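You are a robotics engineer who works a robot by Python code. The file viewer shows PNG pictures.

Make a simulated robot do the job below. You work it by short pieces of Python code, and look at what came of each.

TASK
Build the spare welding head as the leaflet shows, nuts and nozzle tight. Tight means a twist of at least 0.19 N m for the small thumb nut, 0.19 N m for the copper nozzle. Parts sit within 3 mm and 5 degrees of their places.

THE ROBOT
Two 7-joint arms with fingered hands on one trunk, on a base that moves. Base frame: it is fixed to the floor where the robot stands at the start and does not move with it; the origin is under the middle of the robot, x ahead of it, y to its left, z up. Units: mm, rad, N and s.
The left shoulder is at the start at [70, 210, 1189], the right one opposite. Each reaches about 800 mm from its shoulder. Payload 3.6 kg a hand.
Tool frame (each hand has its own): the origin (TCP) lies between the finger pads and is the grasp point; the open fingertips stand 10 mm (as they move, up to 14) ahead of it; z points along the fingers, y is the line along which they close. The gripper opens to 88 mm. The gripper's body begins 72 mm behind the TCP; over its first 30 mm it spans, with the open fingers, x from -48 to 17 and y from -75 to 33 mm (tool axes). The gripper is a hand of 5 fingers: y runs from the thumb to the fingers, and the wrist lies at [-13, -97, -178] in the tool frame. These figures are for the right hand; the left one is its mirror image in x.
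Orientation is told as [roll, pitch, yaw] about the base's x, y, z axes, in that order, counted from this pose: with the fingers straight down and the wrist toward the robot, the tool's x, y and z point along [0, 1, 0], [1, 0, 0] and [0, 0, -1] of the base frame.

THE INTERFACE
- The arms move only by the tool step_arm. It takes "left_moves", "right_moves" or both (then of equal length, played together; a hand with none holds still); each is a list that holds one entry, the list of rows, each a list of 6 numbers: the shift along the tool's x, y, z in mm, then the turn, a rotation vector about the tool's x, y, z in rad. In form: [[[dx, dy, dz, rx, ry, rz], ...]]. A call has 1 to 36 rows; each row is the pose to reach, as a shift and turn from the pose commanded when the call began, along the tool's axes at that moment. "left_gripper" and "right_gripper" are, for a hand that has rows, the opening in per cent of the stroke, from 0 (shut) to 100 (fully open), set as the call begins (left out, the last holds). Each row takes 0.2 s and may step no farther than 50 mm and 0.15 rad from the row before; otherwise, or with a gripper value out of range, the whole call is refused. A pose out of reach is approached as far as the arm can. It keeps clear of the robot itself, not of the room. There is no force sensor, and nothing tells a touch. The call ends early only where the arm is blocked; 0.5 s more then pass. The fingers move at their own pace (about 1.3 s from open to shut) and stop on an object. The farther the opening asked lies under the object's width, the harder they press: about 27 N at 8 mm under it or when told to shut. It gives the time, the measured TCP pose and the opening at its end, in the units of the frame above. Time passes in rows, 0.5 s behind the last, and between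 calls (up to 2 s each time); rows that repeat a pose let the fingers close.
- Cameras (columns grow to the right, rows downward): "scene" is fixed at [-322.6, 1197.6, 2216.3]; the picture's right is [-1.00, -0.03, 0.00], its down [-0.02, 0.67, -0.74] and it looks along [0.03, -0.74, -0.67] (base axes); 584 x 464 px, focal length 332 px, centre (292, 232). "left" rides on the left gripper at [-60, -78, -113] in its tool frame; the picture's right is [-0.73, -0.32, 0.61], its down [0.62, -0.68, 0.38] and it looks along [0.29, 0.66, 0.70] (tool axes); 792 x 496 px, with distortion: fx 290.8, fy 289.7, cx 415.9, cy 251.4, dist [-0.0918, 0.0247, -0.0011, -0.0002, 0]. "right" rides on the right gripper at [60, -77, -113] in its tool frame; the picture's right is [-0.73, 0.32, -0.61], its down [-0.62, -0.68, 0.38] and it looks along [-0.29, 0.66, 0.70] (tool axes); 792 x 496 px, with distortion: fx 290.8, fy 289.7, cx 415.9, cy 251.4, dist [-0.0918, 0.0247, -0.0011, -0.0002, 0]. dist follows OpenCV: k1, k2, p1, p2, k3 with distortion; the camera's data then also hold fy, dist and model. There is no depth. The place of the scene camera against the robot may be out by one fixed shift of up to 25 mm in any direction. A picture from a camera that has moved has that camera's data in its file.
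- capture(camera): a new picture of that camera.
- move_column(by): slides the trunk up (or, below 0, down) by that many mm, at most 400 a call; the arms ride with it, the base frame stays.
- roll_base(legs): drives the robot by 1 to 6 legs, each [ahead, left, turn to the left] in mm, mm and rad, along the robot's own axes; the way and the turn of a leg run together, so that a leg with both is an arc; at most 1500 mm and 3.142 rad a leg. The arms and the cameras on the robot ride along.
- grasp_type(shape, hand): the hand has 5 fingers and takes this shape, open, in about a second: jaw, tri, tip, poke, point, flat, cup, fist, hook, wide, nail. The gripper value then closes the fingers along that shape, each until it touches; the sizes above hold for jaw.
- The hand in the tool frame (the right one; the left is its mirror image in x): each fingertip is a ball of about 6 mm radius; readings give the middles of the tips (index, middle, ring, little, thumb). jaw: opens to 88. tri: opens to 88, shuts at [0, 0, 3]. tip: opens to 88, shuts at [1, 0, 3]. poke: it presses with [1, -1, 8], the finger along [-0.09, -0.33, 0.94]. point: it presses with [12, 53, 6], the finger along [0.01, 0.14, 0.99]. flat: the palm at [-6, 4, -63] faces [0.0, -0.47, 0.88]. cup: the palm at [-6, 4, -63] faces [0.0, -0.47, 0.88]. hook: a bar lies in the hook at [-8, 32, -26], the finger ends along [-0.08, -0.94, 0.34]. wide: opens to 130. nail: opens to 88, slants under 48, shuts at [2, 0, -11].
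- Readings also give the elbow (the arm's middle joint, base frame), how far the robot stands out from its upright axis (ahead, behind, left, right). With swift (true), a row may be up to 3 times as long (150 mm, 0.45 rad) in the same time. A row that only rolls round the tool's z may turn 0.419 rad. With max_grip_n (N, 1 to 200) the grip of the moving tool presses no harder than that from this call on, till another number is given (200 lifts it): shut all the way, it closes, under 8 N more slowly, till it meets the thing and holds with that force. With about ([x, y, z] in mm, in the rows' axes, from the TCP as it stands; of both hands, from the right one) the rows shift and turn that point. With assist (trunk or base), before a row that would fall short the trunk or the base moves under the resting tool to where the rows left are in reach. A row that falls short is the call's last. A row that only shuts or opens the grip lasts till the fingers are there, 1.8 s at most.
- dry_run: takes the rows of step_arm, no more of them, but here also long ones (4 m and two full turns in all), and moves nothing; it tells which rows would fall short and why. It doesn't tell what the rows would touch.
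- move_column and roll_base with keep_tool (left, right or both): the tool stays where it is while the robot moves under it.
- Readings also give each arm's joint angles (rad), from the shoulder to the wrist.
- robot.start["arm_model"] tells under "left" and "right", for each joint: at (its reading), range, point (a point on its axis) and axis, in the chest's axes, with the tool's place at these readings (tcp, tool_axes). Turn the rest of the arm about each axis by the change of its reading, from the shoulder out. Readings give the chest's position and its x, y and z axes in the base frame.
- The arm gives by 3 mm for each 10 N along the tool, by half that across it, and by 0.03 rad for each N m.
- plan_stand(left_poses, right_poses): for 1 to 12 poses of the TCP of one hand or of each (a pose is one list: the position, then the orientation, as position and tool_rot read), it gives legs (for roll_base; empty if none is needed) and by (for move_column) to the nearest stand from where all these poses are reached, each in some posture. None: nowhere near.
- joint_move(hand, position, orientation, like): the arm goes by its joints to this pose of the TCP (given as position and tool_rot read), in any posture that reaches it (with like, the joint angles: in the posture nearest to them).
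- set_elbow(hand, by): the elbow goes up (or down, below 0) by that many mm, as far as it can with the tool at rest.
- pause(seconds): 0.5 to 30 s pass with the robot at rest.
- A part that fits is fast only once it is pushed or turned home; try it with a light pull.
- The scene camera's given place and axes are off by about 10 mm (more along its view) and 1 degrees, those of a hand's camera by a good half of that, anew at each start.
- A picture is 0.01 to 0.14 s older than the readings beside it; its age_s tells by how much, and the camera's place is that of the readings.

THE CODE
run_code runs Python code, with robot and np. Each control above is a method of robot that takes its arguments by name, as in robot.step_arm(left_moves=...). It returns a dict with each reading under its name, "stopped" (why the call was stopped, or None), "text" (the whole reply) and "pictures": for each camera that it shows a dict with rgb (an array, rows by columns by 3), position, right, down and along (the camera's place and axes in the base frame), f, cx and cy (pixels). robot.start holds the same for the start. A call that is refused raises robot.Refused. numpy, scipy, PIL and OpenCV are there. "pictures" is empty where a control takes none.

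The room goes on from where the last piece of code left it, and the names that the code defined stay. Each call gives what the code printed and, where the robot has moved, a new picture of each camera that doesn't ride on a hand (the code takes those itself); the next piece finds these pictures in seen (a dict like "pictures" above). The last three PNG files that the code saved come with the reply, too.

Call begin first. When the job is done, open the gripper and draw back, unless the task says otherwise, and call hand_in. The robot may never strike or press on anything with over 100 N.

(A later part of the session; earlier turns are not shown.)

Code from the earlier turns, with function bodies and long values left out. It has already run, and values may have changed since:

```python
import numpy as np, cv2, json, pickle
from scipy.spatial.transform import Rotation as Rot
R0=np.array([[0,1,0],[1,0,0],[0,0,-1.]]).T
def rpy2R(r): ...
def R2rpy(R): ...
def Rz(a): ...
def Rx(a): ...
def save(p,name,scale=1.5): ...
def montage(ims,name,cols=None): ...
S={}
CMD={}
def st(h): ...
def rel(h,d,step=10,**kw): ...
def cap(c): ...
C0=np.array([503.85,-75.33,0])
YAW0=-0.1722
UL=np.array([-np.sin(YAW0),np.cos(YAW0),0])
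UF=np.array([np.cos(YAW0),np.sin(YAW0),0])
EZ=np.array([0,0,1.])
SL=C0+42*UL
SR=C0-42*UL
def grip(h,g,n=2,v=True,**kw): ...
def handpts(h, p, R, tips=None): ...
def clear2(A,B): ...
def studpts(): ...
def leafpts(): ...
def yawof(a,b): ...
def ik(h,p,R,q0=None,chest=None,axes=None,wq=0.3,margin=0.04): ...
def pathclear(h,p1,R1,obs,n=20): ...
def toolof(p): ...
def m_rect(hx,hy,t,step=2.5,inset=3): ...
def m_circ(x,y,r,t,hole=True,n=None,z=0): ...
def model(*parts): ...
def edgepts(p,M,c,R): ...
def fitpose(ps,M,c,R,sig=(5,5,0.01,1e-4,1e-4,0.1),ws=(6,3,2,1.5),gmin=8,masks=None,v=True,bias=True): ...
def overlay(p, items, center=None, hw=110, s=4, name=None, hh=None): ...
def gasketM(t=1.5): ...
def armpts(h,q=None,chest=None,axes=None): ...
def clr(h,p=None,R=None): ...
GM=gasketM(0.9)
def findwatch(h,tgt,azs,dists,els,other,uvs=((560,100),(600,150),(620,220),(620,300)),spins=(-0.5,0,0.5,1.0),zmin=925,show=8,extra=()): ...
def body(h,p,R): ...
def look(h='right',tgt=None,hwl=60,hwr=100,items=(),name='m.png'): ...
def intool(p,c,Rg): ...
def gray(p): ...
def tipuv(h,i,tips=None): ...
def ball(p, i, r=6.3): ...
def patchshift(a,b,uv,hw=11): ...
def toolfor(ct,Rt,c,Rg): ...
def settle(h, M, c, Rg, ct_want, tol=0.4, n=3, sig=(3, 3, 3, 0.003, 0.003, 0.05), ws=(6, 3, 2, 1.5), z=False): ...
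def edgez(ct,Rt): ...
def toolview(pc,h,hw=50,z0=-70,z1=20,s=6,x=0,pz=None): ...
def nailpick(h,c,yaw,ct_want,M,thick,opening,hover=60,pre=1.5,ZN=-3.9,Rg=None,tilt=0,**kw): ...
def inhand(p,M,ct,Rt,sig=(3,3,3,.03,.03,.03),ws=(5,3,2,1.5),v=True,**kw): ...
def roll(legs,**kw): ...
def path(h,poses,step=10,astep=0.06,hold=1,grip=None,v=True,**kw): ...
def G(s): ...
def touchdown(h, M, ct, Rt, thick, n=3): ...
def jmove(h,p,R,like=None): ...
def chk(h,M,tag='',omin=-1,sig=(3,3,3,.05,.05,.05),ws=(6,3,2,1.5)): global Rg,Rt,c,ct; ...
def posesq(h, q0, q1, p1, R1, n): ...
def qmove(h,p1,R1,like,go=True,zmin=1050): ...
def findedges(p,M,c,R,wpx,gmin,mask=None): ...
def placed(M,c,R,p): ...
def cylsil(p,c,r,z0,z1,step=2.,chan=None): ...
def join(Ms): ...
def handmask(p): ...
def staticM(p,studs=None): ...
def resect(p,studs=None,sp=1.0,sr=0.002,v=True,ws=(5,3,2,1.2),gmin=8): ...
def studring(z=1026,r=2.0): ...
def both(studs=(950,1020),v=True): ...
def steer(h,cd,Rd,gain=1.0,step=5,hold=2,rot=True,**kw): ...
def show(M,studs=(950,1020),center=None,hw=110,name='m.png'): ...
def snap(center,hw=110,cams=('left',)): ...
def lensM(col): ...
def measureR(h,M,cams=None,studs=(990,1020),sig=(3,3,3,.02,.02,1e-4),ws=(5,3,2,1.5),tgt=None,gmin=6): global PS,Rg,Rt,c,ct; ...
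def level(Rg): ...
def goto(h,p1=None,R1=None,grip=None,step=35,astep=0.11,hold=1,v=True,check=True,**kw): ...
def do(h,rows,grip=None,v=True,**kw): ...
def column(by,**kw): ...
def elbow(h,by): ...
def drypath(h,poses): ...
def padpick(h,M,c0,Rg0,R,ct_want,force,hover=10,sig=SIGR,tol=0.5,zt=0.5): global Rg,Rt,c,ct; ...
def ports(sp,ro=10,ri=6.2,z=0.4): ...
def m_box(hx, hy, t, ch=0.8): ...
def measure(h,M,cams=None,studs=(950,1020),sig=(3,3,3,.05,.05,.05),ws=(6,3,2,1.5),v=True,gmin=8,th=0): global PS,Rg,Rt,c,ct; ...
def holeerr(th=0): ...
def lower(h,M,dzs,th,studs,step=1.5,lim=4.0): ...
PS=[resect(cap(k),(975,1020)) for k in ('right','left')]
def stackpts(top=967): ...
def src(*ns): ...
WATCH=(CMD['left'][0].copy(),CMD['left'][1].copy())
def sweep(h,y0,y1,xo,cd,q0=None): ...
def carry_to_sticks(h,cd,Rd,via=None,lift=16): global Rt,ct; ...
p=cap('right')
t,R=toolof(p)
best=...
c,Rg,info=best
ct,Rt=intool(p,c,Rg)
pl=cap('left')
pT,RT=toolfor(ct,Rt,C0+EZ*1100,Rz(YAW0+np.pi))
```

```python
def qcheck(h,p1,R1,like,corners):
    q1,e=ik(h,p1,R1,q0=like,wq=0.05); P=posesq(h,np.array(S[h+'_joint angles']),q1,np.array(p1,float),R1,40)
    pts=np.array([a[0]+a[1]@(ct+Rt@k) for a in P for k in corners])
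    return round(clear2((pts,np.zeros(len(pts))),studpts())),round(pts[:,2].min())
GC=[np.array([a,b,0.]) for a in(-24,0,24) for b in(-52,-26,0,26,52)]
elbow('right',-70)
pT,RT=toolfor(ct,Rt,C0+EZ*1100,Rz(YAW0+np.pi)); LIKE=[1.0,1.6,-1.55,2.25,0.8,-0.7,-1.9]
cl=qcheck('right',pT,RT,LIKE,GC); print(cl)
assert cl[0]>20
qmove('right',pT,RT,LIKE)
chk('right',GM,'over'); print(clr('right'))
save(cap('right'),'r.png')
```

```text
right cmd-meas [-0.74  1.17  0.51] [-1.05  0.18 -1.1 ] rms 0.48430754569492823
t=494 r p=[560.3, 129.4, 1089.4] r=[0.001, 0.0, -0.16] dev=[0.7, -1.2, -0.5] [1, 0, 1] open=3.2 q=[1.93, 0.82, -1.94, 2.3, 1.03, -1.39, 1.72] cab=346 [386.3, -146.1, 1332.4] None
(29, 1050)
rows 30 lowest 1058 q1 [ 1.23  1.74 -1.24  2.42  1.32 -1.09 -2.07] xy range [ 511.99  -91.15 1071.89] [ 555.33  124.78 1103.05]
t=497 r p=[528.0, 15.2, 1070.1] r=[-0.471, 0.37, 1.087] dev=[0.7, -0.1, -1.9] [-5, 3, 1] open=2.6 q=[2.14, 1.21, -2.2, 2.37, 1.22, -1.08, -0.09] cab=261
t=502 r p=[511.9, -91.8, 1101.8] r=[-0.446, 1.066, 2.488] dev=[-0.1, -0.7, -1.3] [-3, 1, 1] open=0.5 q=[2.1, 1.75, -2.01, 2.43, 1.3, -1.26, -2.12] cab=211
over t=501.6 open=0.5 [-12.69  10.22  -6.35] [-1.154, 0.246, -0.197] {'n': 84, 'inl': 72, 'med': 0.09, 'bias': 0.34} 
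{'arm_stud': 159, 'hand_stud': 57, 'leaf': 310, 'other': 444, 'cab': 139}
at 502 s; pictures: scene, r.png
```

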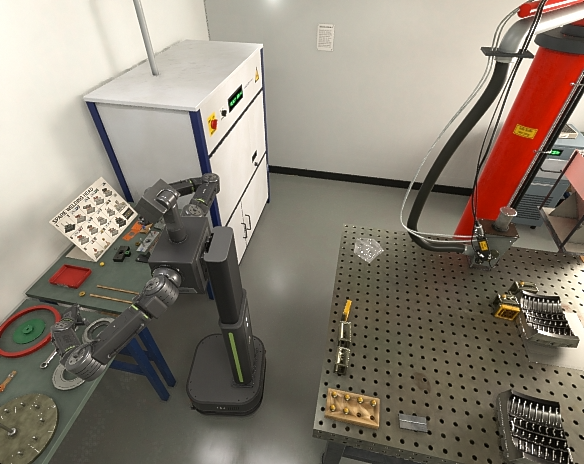

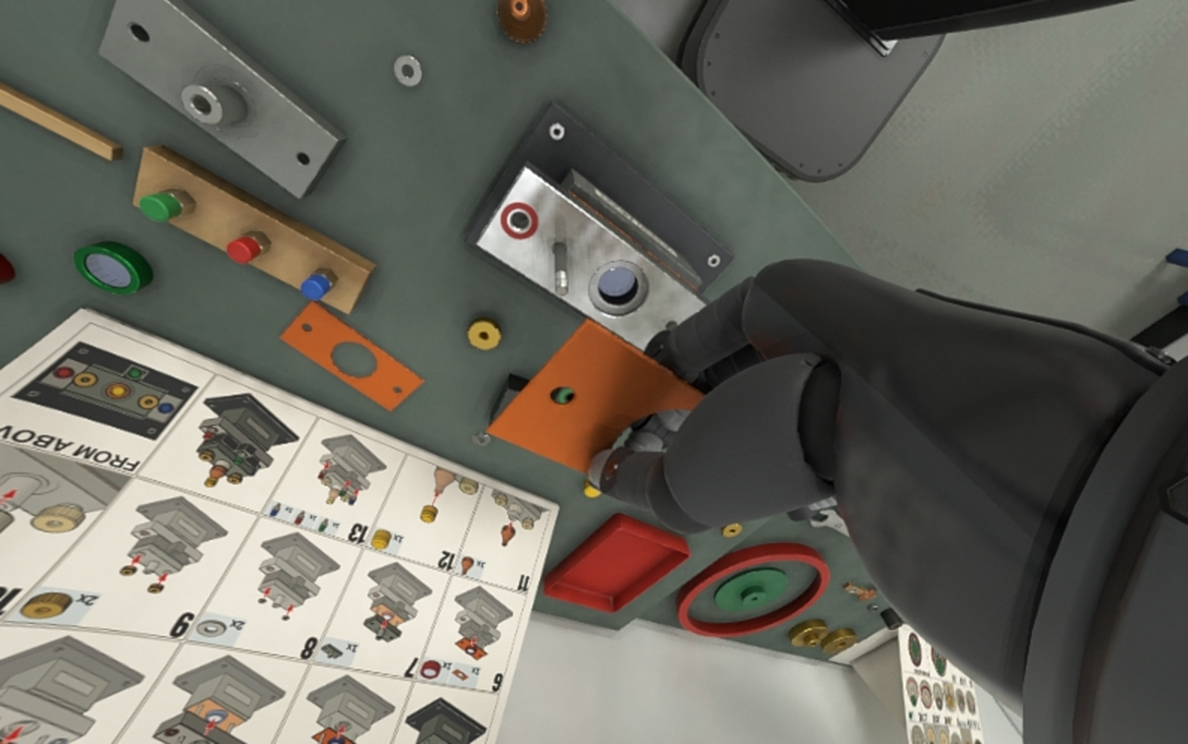

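```python
pT2,RT2=toolfor(ct,Rt,C0+EZ*1030,Rz(YAW0+np.pi)); Bd=body('right',pT2,RT2); pT3,_=toolfor(ct,Rt,C0+EZ*990,Rz(YAW0+np.pi))
print(clear2(handpts('left',*WATCH),Bd),clear2(handpts('left',*WATCH),body('right',pT3,RT2)),pathclear('left',*WATCH,[studpts(),stackpts(),leafpts()]))
path('left',[(CMD['left'][0]+[0,-40,45],None,40),(WATCH[0],WATCH[1],45)],astep=0.12,hold=0,v=False)
chk('right',GM,'')
pT2,RT2=toolfor(ct,Rt,C0+EZ*1042,Rz(YAW0+np.pi))
goto('right',pT2,RT2,step=20,astep=0.05,hold=2,v=False)
measure('right',GM,studs=(975,1020)); show(GM); print(clr('right'))
```

```text
122.14520938856717 126.3625792756477 [101, 80, 182]
 t=504.3 open=0.0 [-13.12  10.06  -4.9 ] [-1.166, 0.304, -0.139] {'n': 82, 'inl': 77, 'med': 0.09, 'bias': 0.32} 
t=505.5 o=0.0 L [  -2.33   -1.03 1043.41] R [  -2.13   -1.03 1040.99] up [0.09, -0.044] ct [-14.69  10.46  -6.09] tool-cmd [-1.2  -2.63 -0.24] {'n': 46, 'inl': 33, 'med': 0.15, 'bias': 0.73}
{'arm_stud': 103, 'hand_stud': 15, 'leaf': 282, 'other': 123, 'cab': 138}
at 506 s; pictures: scene, m.png
```

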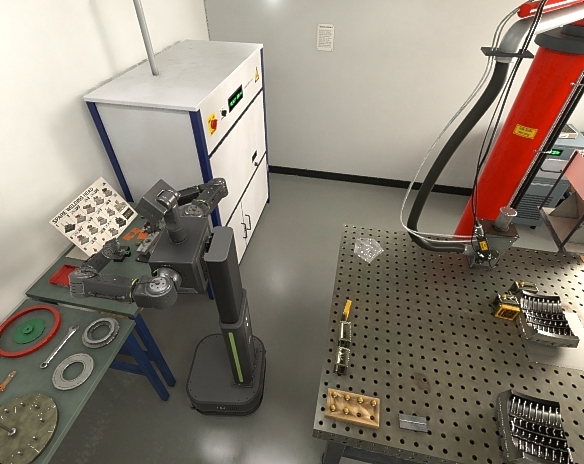

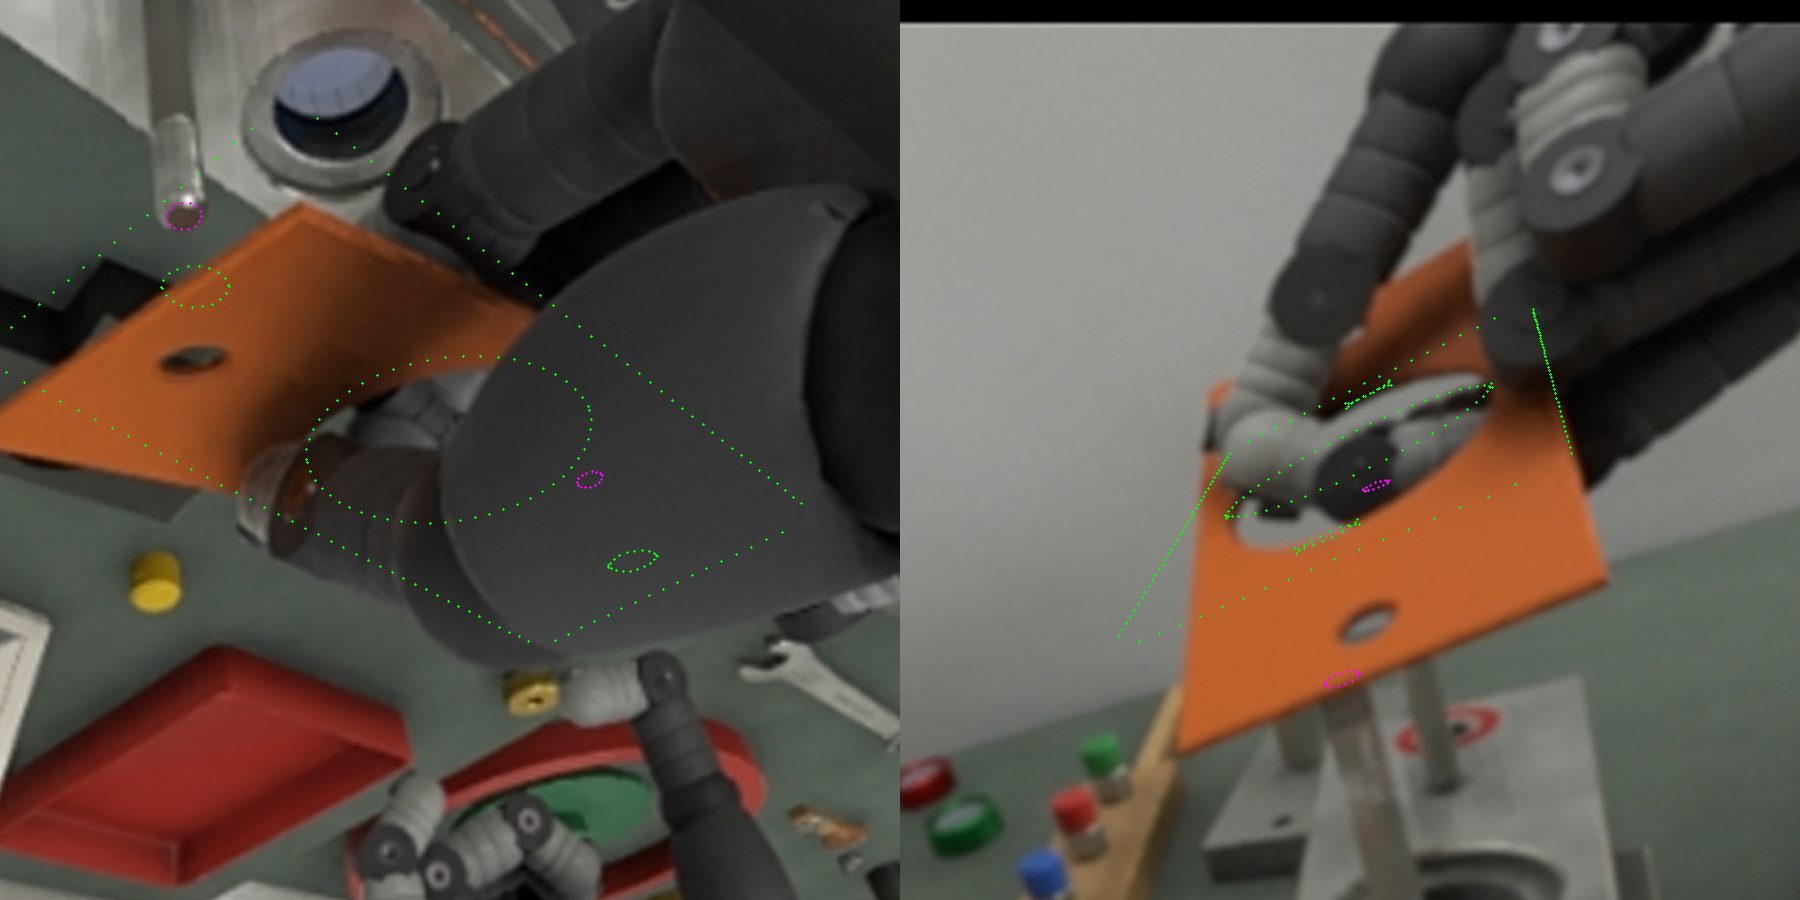

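```python
def widefit(PS,M,c,Rg,rots,shifts,sig=(5,5,5,.2,.2,.2),ws=(14,9,6,3,2,1.5)):
    res=[]
    for rv in rots:
        for d in shifts:
            try: c1,R1,info=fitpose(PS,M,c+d,Rot.from_rotvec(rv).as_matrix()@Rg,sig=sig,ws=ws,v=False); res.append((info['inl'],c1,R1,info))
            except Exception as e: pass
    res.sort(key=lambda a:-a[0]); return res
res=widefit(PS,GM,c,Rz(YAW0+np.pi),[-UF*a+UL*b for a in (0.2,0.3,0.4) for b in(0,0.1)],[np.zeros(3),-EZ*3])
for r in res[:4]: print(r[1],r[2][:,2],r[3])
c,Rg=res[0][1:3]; ct,Rt=intool(PS[0],c,Rg); print(ct,Rot.from_matrix(Rt@R0).as_rotvec(),S['right_fingertips'])
print([Rg.T@(toolof(PS[0])[0]+toolof(PS[0])[1]@np.array(f)-c) for f in S['right_fingertips']])
print(c+Rg@[0,42,0],c+Rg@[0,-42,0],SL,SR)
show(GM)
```

```text
[ 501.06  -78.15 1040.62] [0.19 0.22 0.96] {'n': 215, 'inl': 173, 'med': 0.2, 'bias': -0.03}
[ 501.06  -78.15 1040.62] [0.19 0.22 0.96] {'n': 215, 'inl': 173, 'med': 0.2, 'bias': -0.03}
[ 501.06  -78.15 1040.62] [0.19 0.22 0.96] {'n': 215, 'inl': 173, 'med': 0.2, 'bias': -0.03}
[ 501.06  -78.15 1040.62] [0.19 0.22 0.96] {'n': 215, 'inl': 173, 'med': 0.2, 'bias': -0.03}
[-12.45  11.47  -6.04] [-1.31  0.53 -0.27] [[6.4, 5.3, 3.0], [-8.0, 2.4, 2.1], [-20.3, -4.0, -54.4], [-31.5, -5.6, -59.2], [-0.5, -3.0, 2.3]]
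[array([-12.14,  17.07,  -6.03]), array([-10.57,   6.39,   3.98]), array([43.41, 11.08, 25.15]), array([48.75,  3.34, 33.06]), array([-12.88,  15.31,   4.62])]
[ 495.32 -118.48 1050.85] [ 506.81  -37.82 1030.39] [511.05 -33.95   0.  ] [ 496.65 -116.71    0.  ]
at 506 s; pictures: m.png
```

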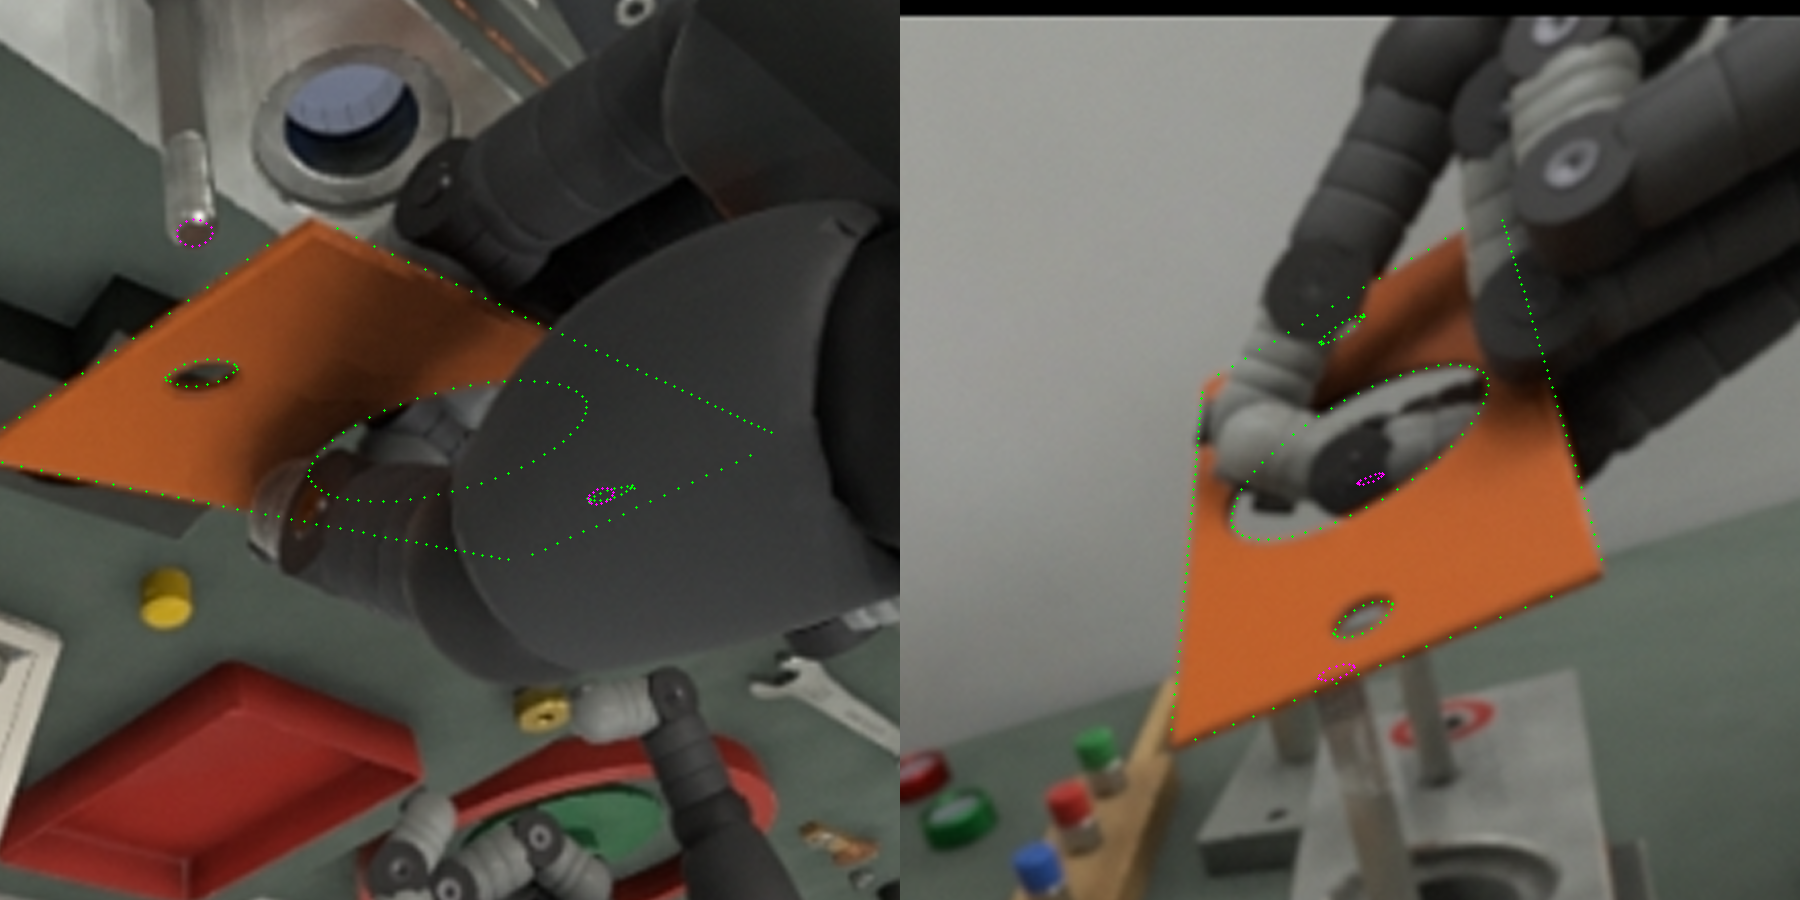

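```python
def meas2(h,M,studs=(975,1020),need=100,th=0):
    global ct,Rt,c,Rg,PS,INFO
    PS=[resect(cap(k),studs,v=False) for k in (h,'left' if h=='right' else 'right')]
    t,R=toolof(PS[0]); c0,Rg0=t+R@ct,R@Rt
    c,Rg,INFO=fitpose(PS,M,c0,Rg0,sig=(4,4,4,.1,.1,.1),ws=(8,5,3,2,1.5),v=False)
    if INFO['inl']<need or INFO['inl']<0.7*INFO['n']:
        r=widefit(PS,M,c0,Rg0,[-UF*a+UL*b for a,b in((0.12,0),(-0.12,0),(0,0.12),(0.25,0.1))],[np.zeros(3)])[0]
        if r[0]>INFO['inl']: c,Rg,INFO=r[1:]
    ct,Rt=intool(PS[0],c,Rg)
    hs=sorted([c+Rg@[0,42,-th],c+Rg@[0,-42,-th]],key=lambda a:-a[1])
    print(f"t={S['t']} o={S[h+'_opening']} L",np.r_[(hs[0]-SL)[:2],hs[0][2]],'R',np.r_[(hs[1]-SR)[:2],hs[1][2]],'up',np.round(Rg[:2,2],3).tolist(),'ct',ct,np.round(Rot.from_matrix(Rt@R0).as_rotvec(),2),INFO)
    return INFO['inl']>=need
RGD=Rz(YAW0+np.pi)
pp,RR=toolfor(ct,Rt,C0+EZ*1034,RGD); print(clr('right',pp,RR),R2rpy(RR))
if meas2('right',GM):
    steer('right',C0+EZ*1035,RGD,step=5,hold=2)
    meas2('right',GM)
show(GM); print(st('right'),clr('right'))
```

```text
{'arm_stud': 87, 'hand_stud': 17, 'leaf': 276, 'other': 124, 'cab': 145, 'ik': 0.0, 'q': [2.02, 2.03, -2.29, 2.34, 1.31, -0.61, -2.53]} [-1.26  1.    1.88]
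t=505.5 o=0.0 L [  -4.24   -3.85 1030.42] R [  -1.33   -1.77 1050.83] up [0.187, 0.216] ct [-12.46  11.45  -6.04] [-1.31  0.53 -0.27] {'n': 215, 'inl': 171, 'med': 0.21, 'bias': -0.05}
t=508.1 o=0.0 L [  -1.18   -0.91 1027.87] R [   1.04   -0.51 1039.09] up [0.016, 0.133] ct [-10.99  13.3   -6.19] [-1.29  0.63 -0.39] {'n': 194, 'inl': 158, 'med': 0.23, 'bias': 0.01}
t=508 r p=[513.0, -89.6, 1039.5] r=[-1.257, 0.995, 1.885] dev=[0.8, -0.5, 1.3] [-1, 0, -2] open=0.0 q=[1.86, 1.98, -2.18, 2.35, 1.31, -0.53, -2.49] cab=212 {'arm_stud': 89, 'hand_stud': 19, 'leaf': 277, 'other': 121, 'cab': 141}
at 508 s; pictures: scene, m.png
```

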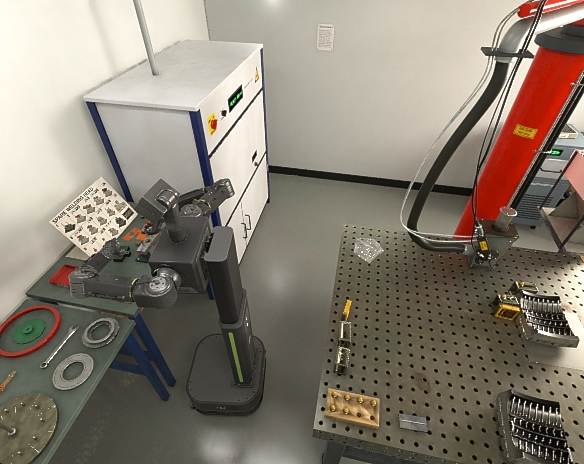

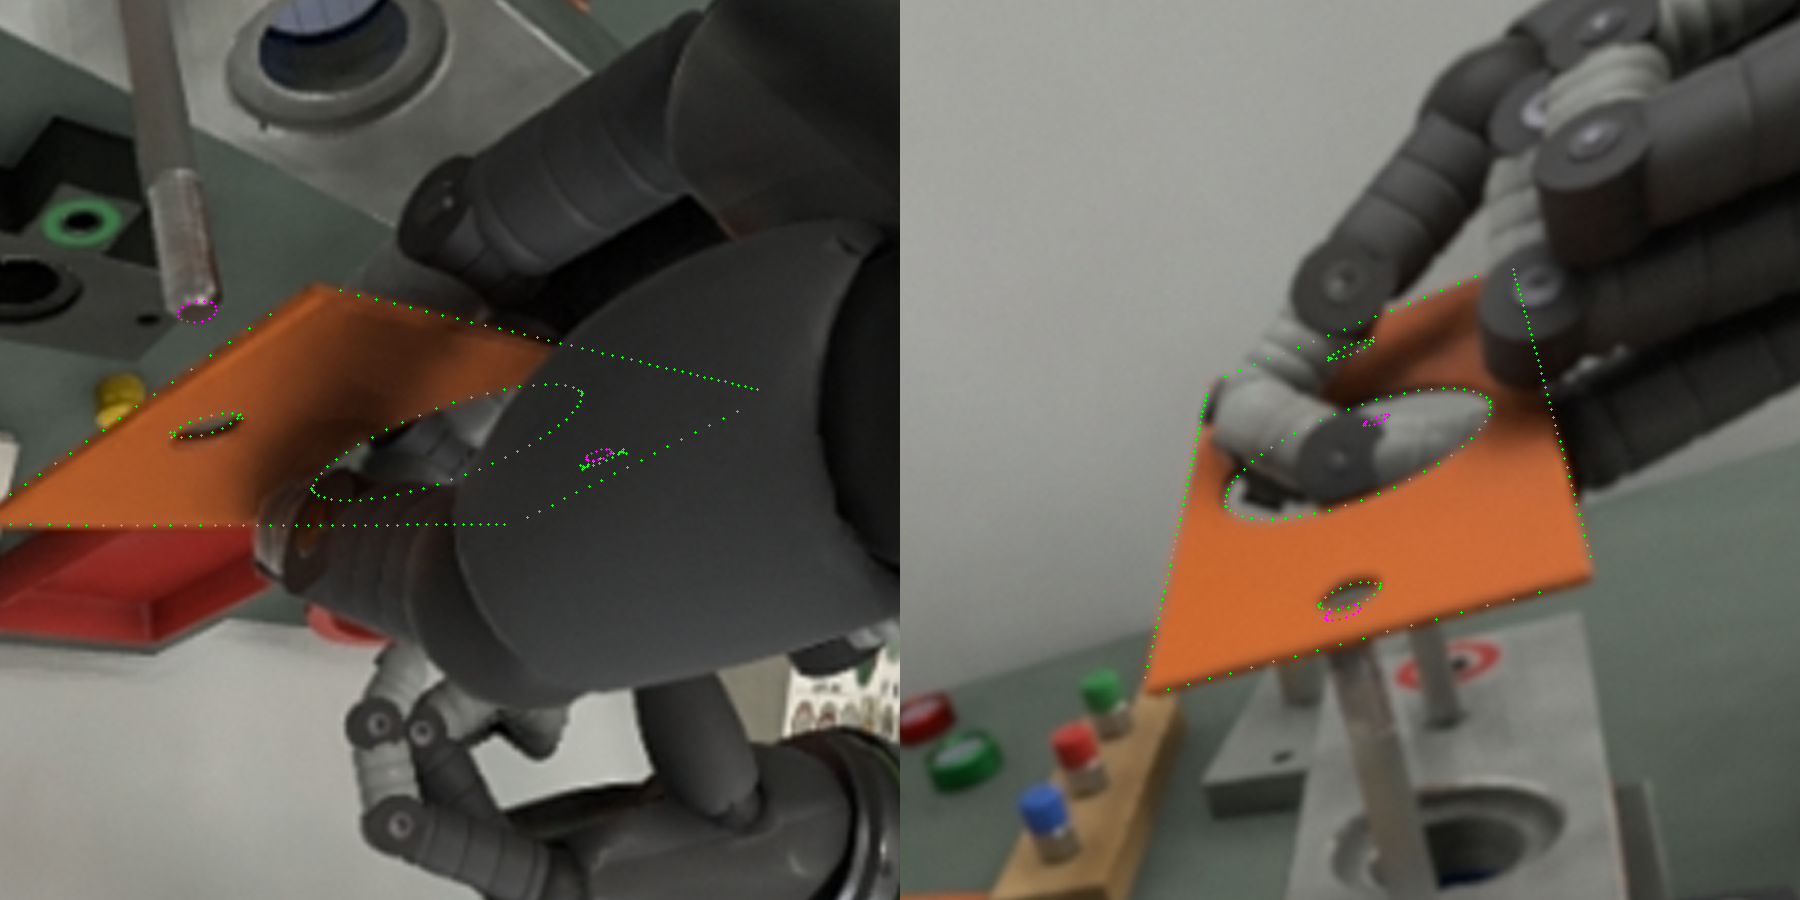

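```python
def pinchsteer(z,kp=np.array([-12.5,16,-1.]),tiltgain=0.3,step=2.5):
    P0,Rc=CMD['right']; pw=c+Rg@kp; pd=C0+EZ*z+RGD@kp
    rv=Rot.from_matrix(RGD@Rg.T).as_rotvec(); rv[:2]*=tiltgain; dR=Rot.from_rotvec(rv).as_matrix()
    print('shift',pd-pw,'rot',np.round(rv,3))
    goto('right',pd+dR@(P0-pw),dR@Rc,step=step,astep=0.03,hold=2,v=False)
t,R=toolof(PS[0]); print([np.round(Rg.T@(t+R@np.array(f)-c),1) for f in S['right_fingertips']])
pinchsteer(1029.5)
meas2('right',GM); show(GM)
t,R=toolof(PS[0]); print([np.round(Rg.T@(t+R@np.array(f)-c),1) for f in S['right_fingertips']])
```

```text
[array([-11.3,  17.3,  -5.7]), array([-10.9,   7.1,   5.3]), array([43.1, 13.3, 26.1]), array([48.1,  6.6, 35. ]), array([-11.7,  16.7,   4. ])]
shift [-0.39  0.45 -6.17] rot [ 0.04 -0.01 -0.03]
t=509.1 o=0.0 L [   0.5    -0.61 1022.3 ] R [   0.72   -0.03 1032.42] up [0.031, 0.117] ct [-11.05  13.57  -6.18] [-1.3   0.65 -0.4 ] {'n': 180, 'inl': 143, 'med': 0.22, 'bias': 0.06}
[array([-11.4,  17.4,  -5.8]), array([-10.9,   7.4,   5.4]), array([43.4, 14. , 25.3]), array([48.6,  7.5, 34.3]), array([-11.7,  17. ,   4. ])]
at 509 s; pictures: scene, m.png
```

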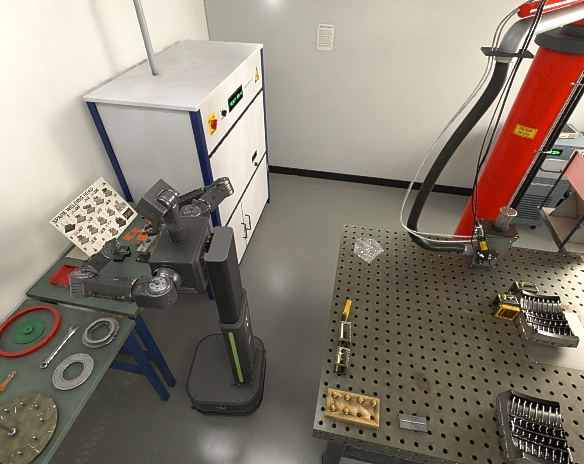

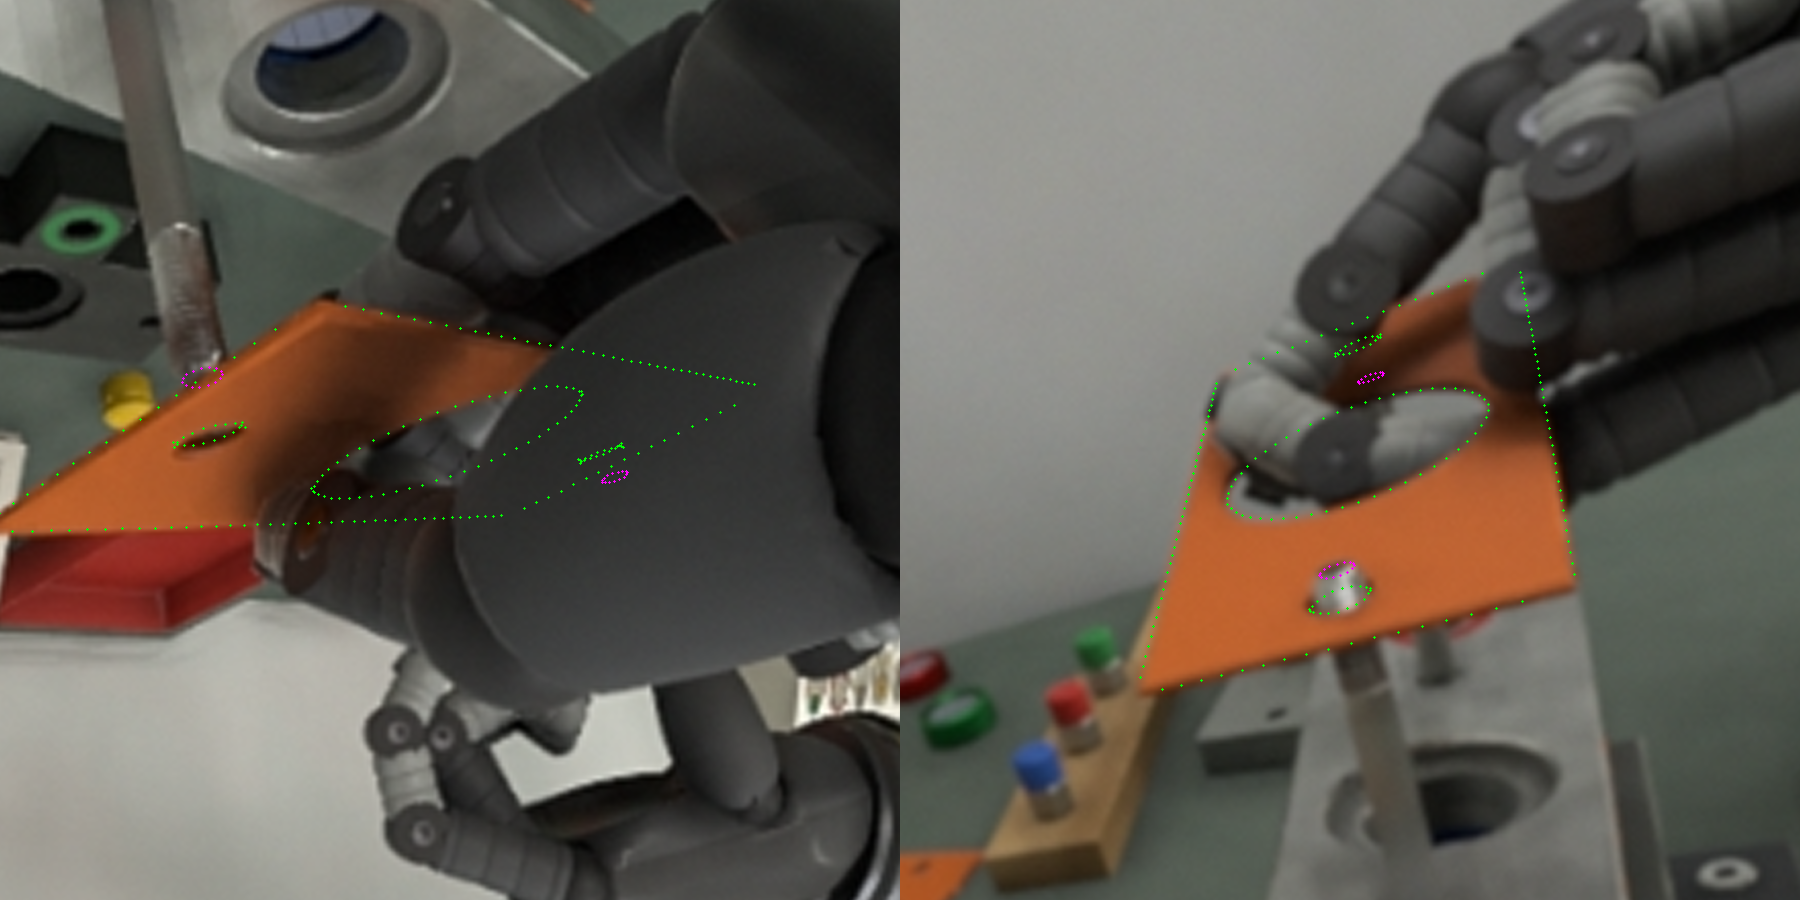

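```python
pinchsteer(1021.5,tiltgain=0.7)
meas2('right',GM,need=60); show(GM); print(clr('right'))
t,R=toolof(PS[0]); print([np.round(Rg.T@(t+R@np.array(f)-c),1) for f in S['right_fingertips']])
```

```text
shift [-0.62  0.32 -7.67] rot [ 0.08 -0.02 -0.  ]
t=510.8 o=0.2 L [  -0.42    0.29 1017.18] R [  -0.15    0.5  1023.57] up [0.039, 0.07] ct [-10.66  13.59  -6.19] [-1.32  0.69 -0.43] {'n': 178, 'inl': 131, 'med': 0.19, 'bias': 0.0}
{'arm_stud': 80, 'hand_stud': 9, 'leaf': 271, 'other': 122, 'cab': 138}
[array([-11.5,  16.8,  -6. ]), array([-10.7,   7.4,   5.6]), array([44. , 14.8, 24. ]), array([49.4,  8.6, 33.2]), array([-11.5,  16.9,   3.8])]
at 511 s; pictures: scene, m.png
```

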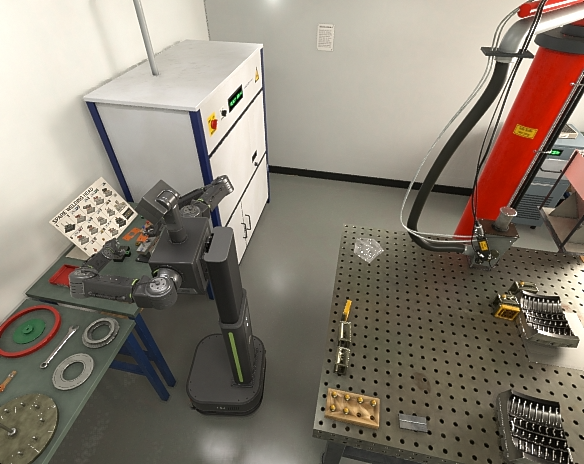

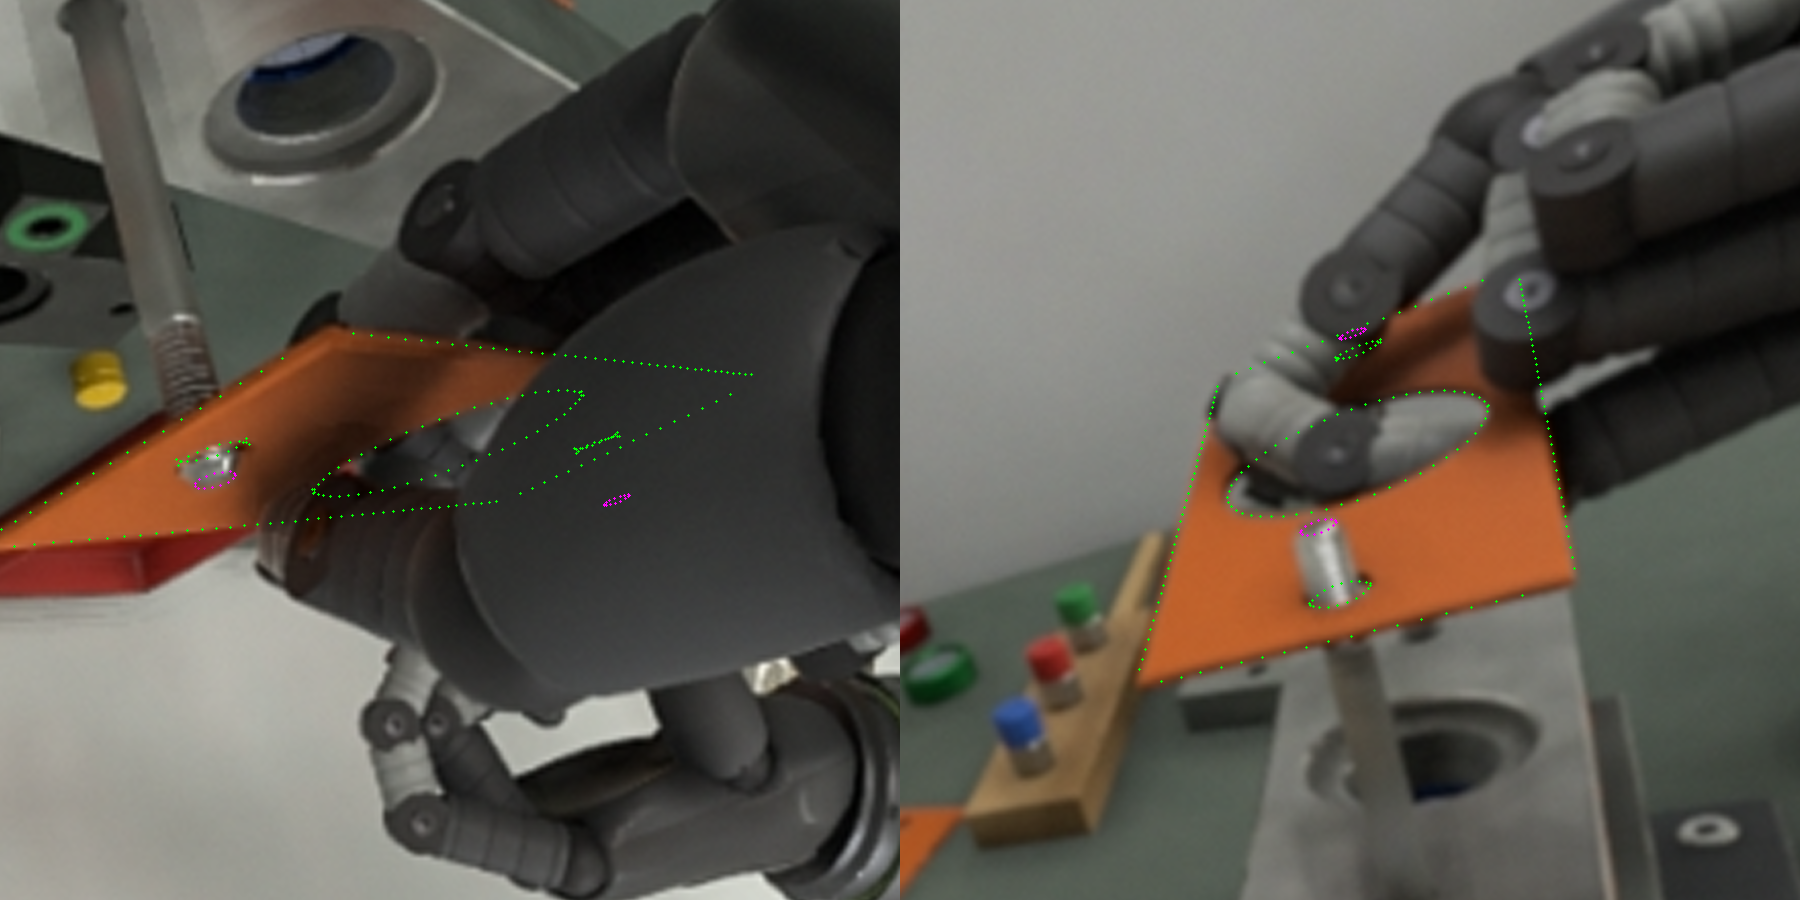

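```python
pinchsteer(1007,tiltgain=0.3,step=3)
meas2('right',GM,need=60,studs=(970,998))
t,R=toolof(PS[0]); print(np.round(R,2),t)
H=handpts('right',t,R); rel_=np.c_[(H[0]-C0)@UF,(H[0]-C0)@UL,H[0][:,2],H[1]]; print(np.round(rel_[np.argsort(rel_[:,2]-rel_[:,3])][:10]))
montage([overlay(q,[(GM,c,Rg),studring()],center=c-EZ*12,hw=150,s=3) for q in PS],'m.png')
```

```text
shift [  0.28  -0.37 -14.26] rot [ 0.02 -0.01 -0.  ]
t=512.4 o=0.6 L [  -0.36   -0.64 1002.69] R [  -0.04   -0.26 1011.18] up [0.046, 0.095] ct [-10.07  13.12  -6.01] [-1.33  0.73 -0.45] {'n': 168, 'inl': 137, 'med': 0.15, 'bias': 0.16}
[[-0.04 -0.12  0.99]
 [-0.77  0.64  0.04]
 [-0.64 -0.76 -0.12]] [ 510.75  -91.62 1009.81]
[[ -19.   -7.  985.    9.]
 [ -50.  -17.  991.   12.]
 [ -35.  -12.  988.    9.]
 [  -4.  -12.  993.    8.]
 [ -20.    3.  995.    9.]
 [ -51.   -5. 1000.   12.]
 [ -36.   -1.  998.    9.]
 [  11.  -17. 1002.    7.]
 [  -5.   -2. 1004.    8.]
 [ -53.    6. 1010.   12.]]
at 512 s; pictures: scene, m.png
```

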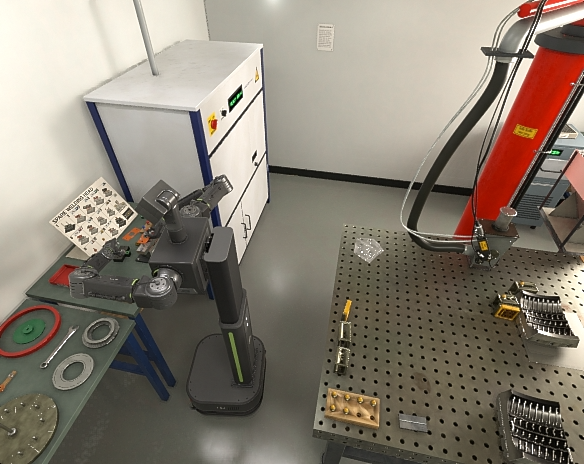

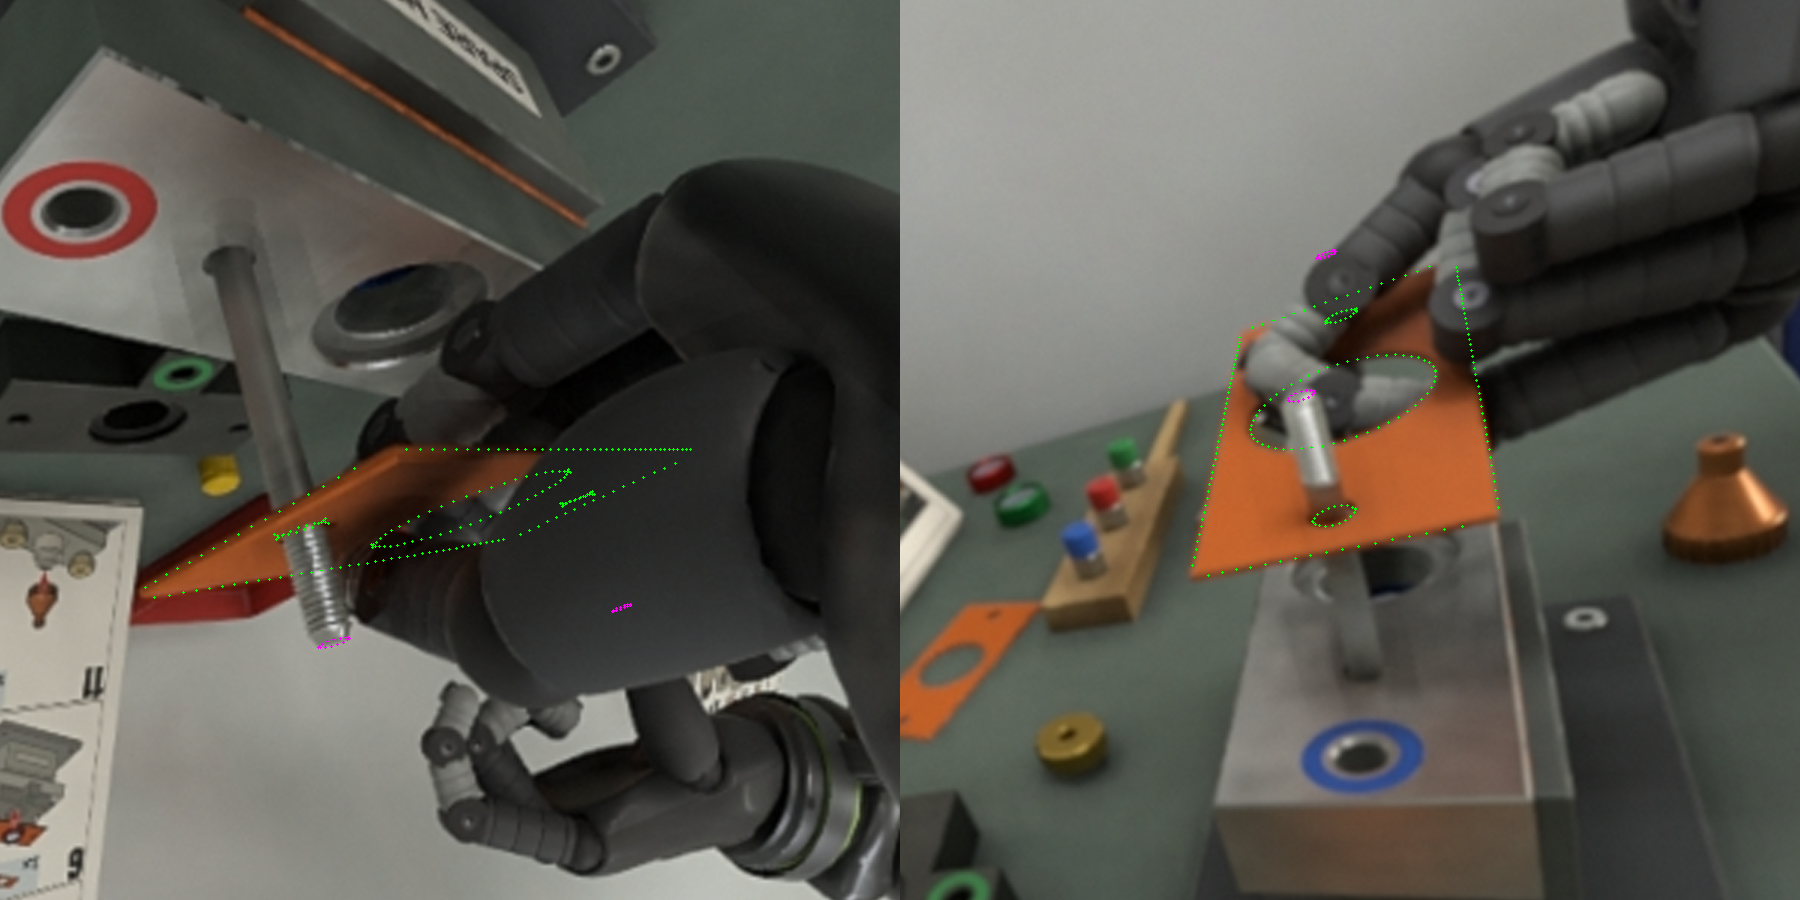

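```python
Rback=rpy2R([-0.45,1.06,2.48]); P0,Rc=CMD['right']
grip('right',12/0.88,n=2)
print([round((lambda H:(H[0][:,2]-H[1]).min())(handpts('right',P0,Rc@Rot.from_rotvec(Rot.from_matrix(Rc.T@Rback).as_rotvec()*k).as_matrix()))) for k in np.linspace(0,1,5)],pathclear('right',P0,Rback,[studpts()]))
p=cap('right');pl=cap('left')
montage([overlay(q,[studring()],center=c-EZ*12,hw=150,s=3) for q in (p,pl)],'m.png')
```

```text
open 10.5 [[6.7, 12.2, 4.4], [-6.4, 11.4, 3.2], [-21.2, -6.2, -46.8], [-30.7, -7.3, -54.8], [0.4, -12.4, 3.5]] dev [-0.5 -0.4  1.2]
[974, 975, 976, 978, 980] [-2]
at 514 s; pictures: scene, m.png
```

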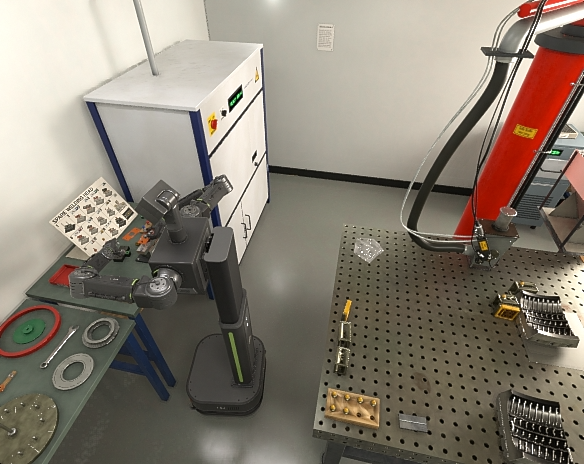

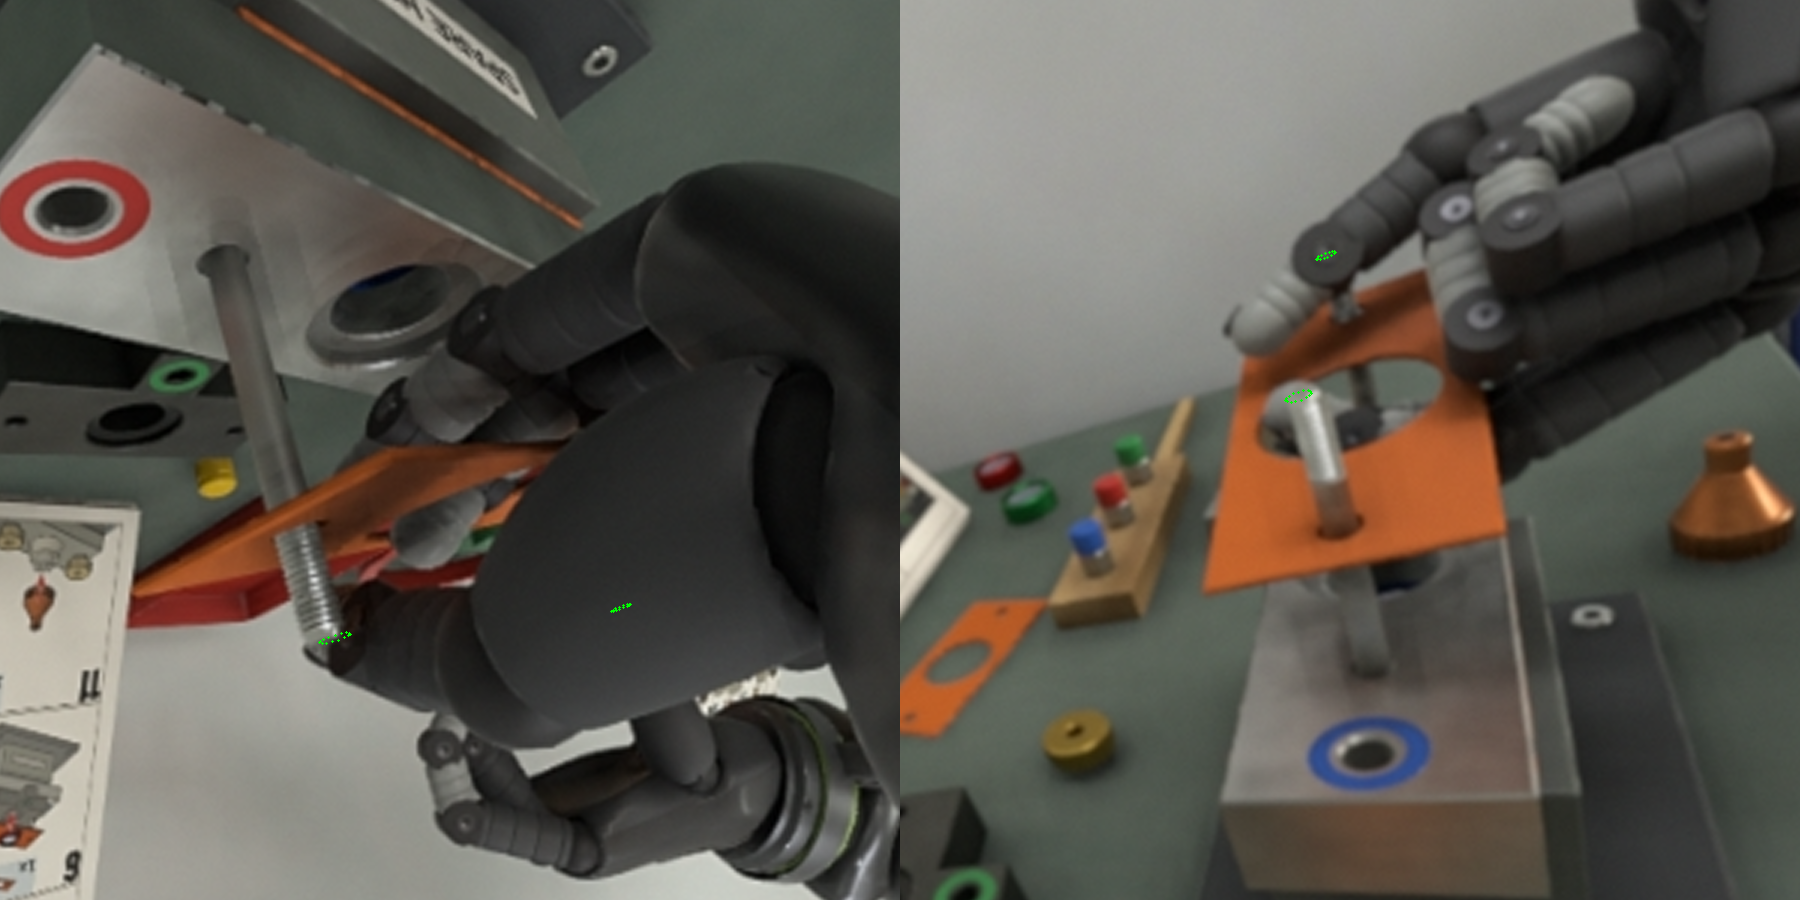

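```python
P0,Rc=CMD['right']; rv=Rot.from_matrix(Rc.T@Rback).as_rotvec()
Rh=Rc@Rot.from_rotvec(rv*0.5).as_matrix()
path('right',[(P0+UL*3-UF*2-EZ*1,Rh,3),(P0+UL*5-UF*4-EZ*4,Rback,3)],astep=0.05,hold=1)
p=cap('right');pl=cap('left'); print(clr('right'),(lambda H:(H[0][:,2]-H[1]).min())(handpts('right',*CMD['right'])))
montage([overlay(q,[studring()],center=c-EZ*12,hw=150,s=3) for q in (p,pl)],'m.png')
```

```text
t=517 r p=[508.7, -83.4, 1007.0] r=[-0.45, 1.063, 2.477] dev=[0.3, 0.3, 0.3] [-2, -2, -3] open=11.0 q=[1.72, 1.69, -2.05, 2.41, 0.96, -0.97, -1.94] cab=213
{'arm_stud': 82, 'hand_stud': 12, 'leaf': 267, 'other': 121, 'cab': 139} 976.428633607437
at 517 s; pictures: scene, m.png
```

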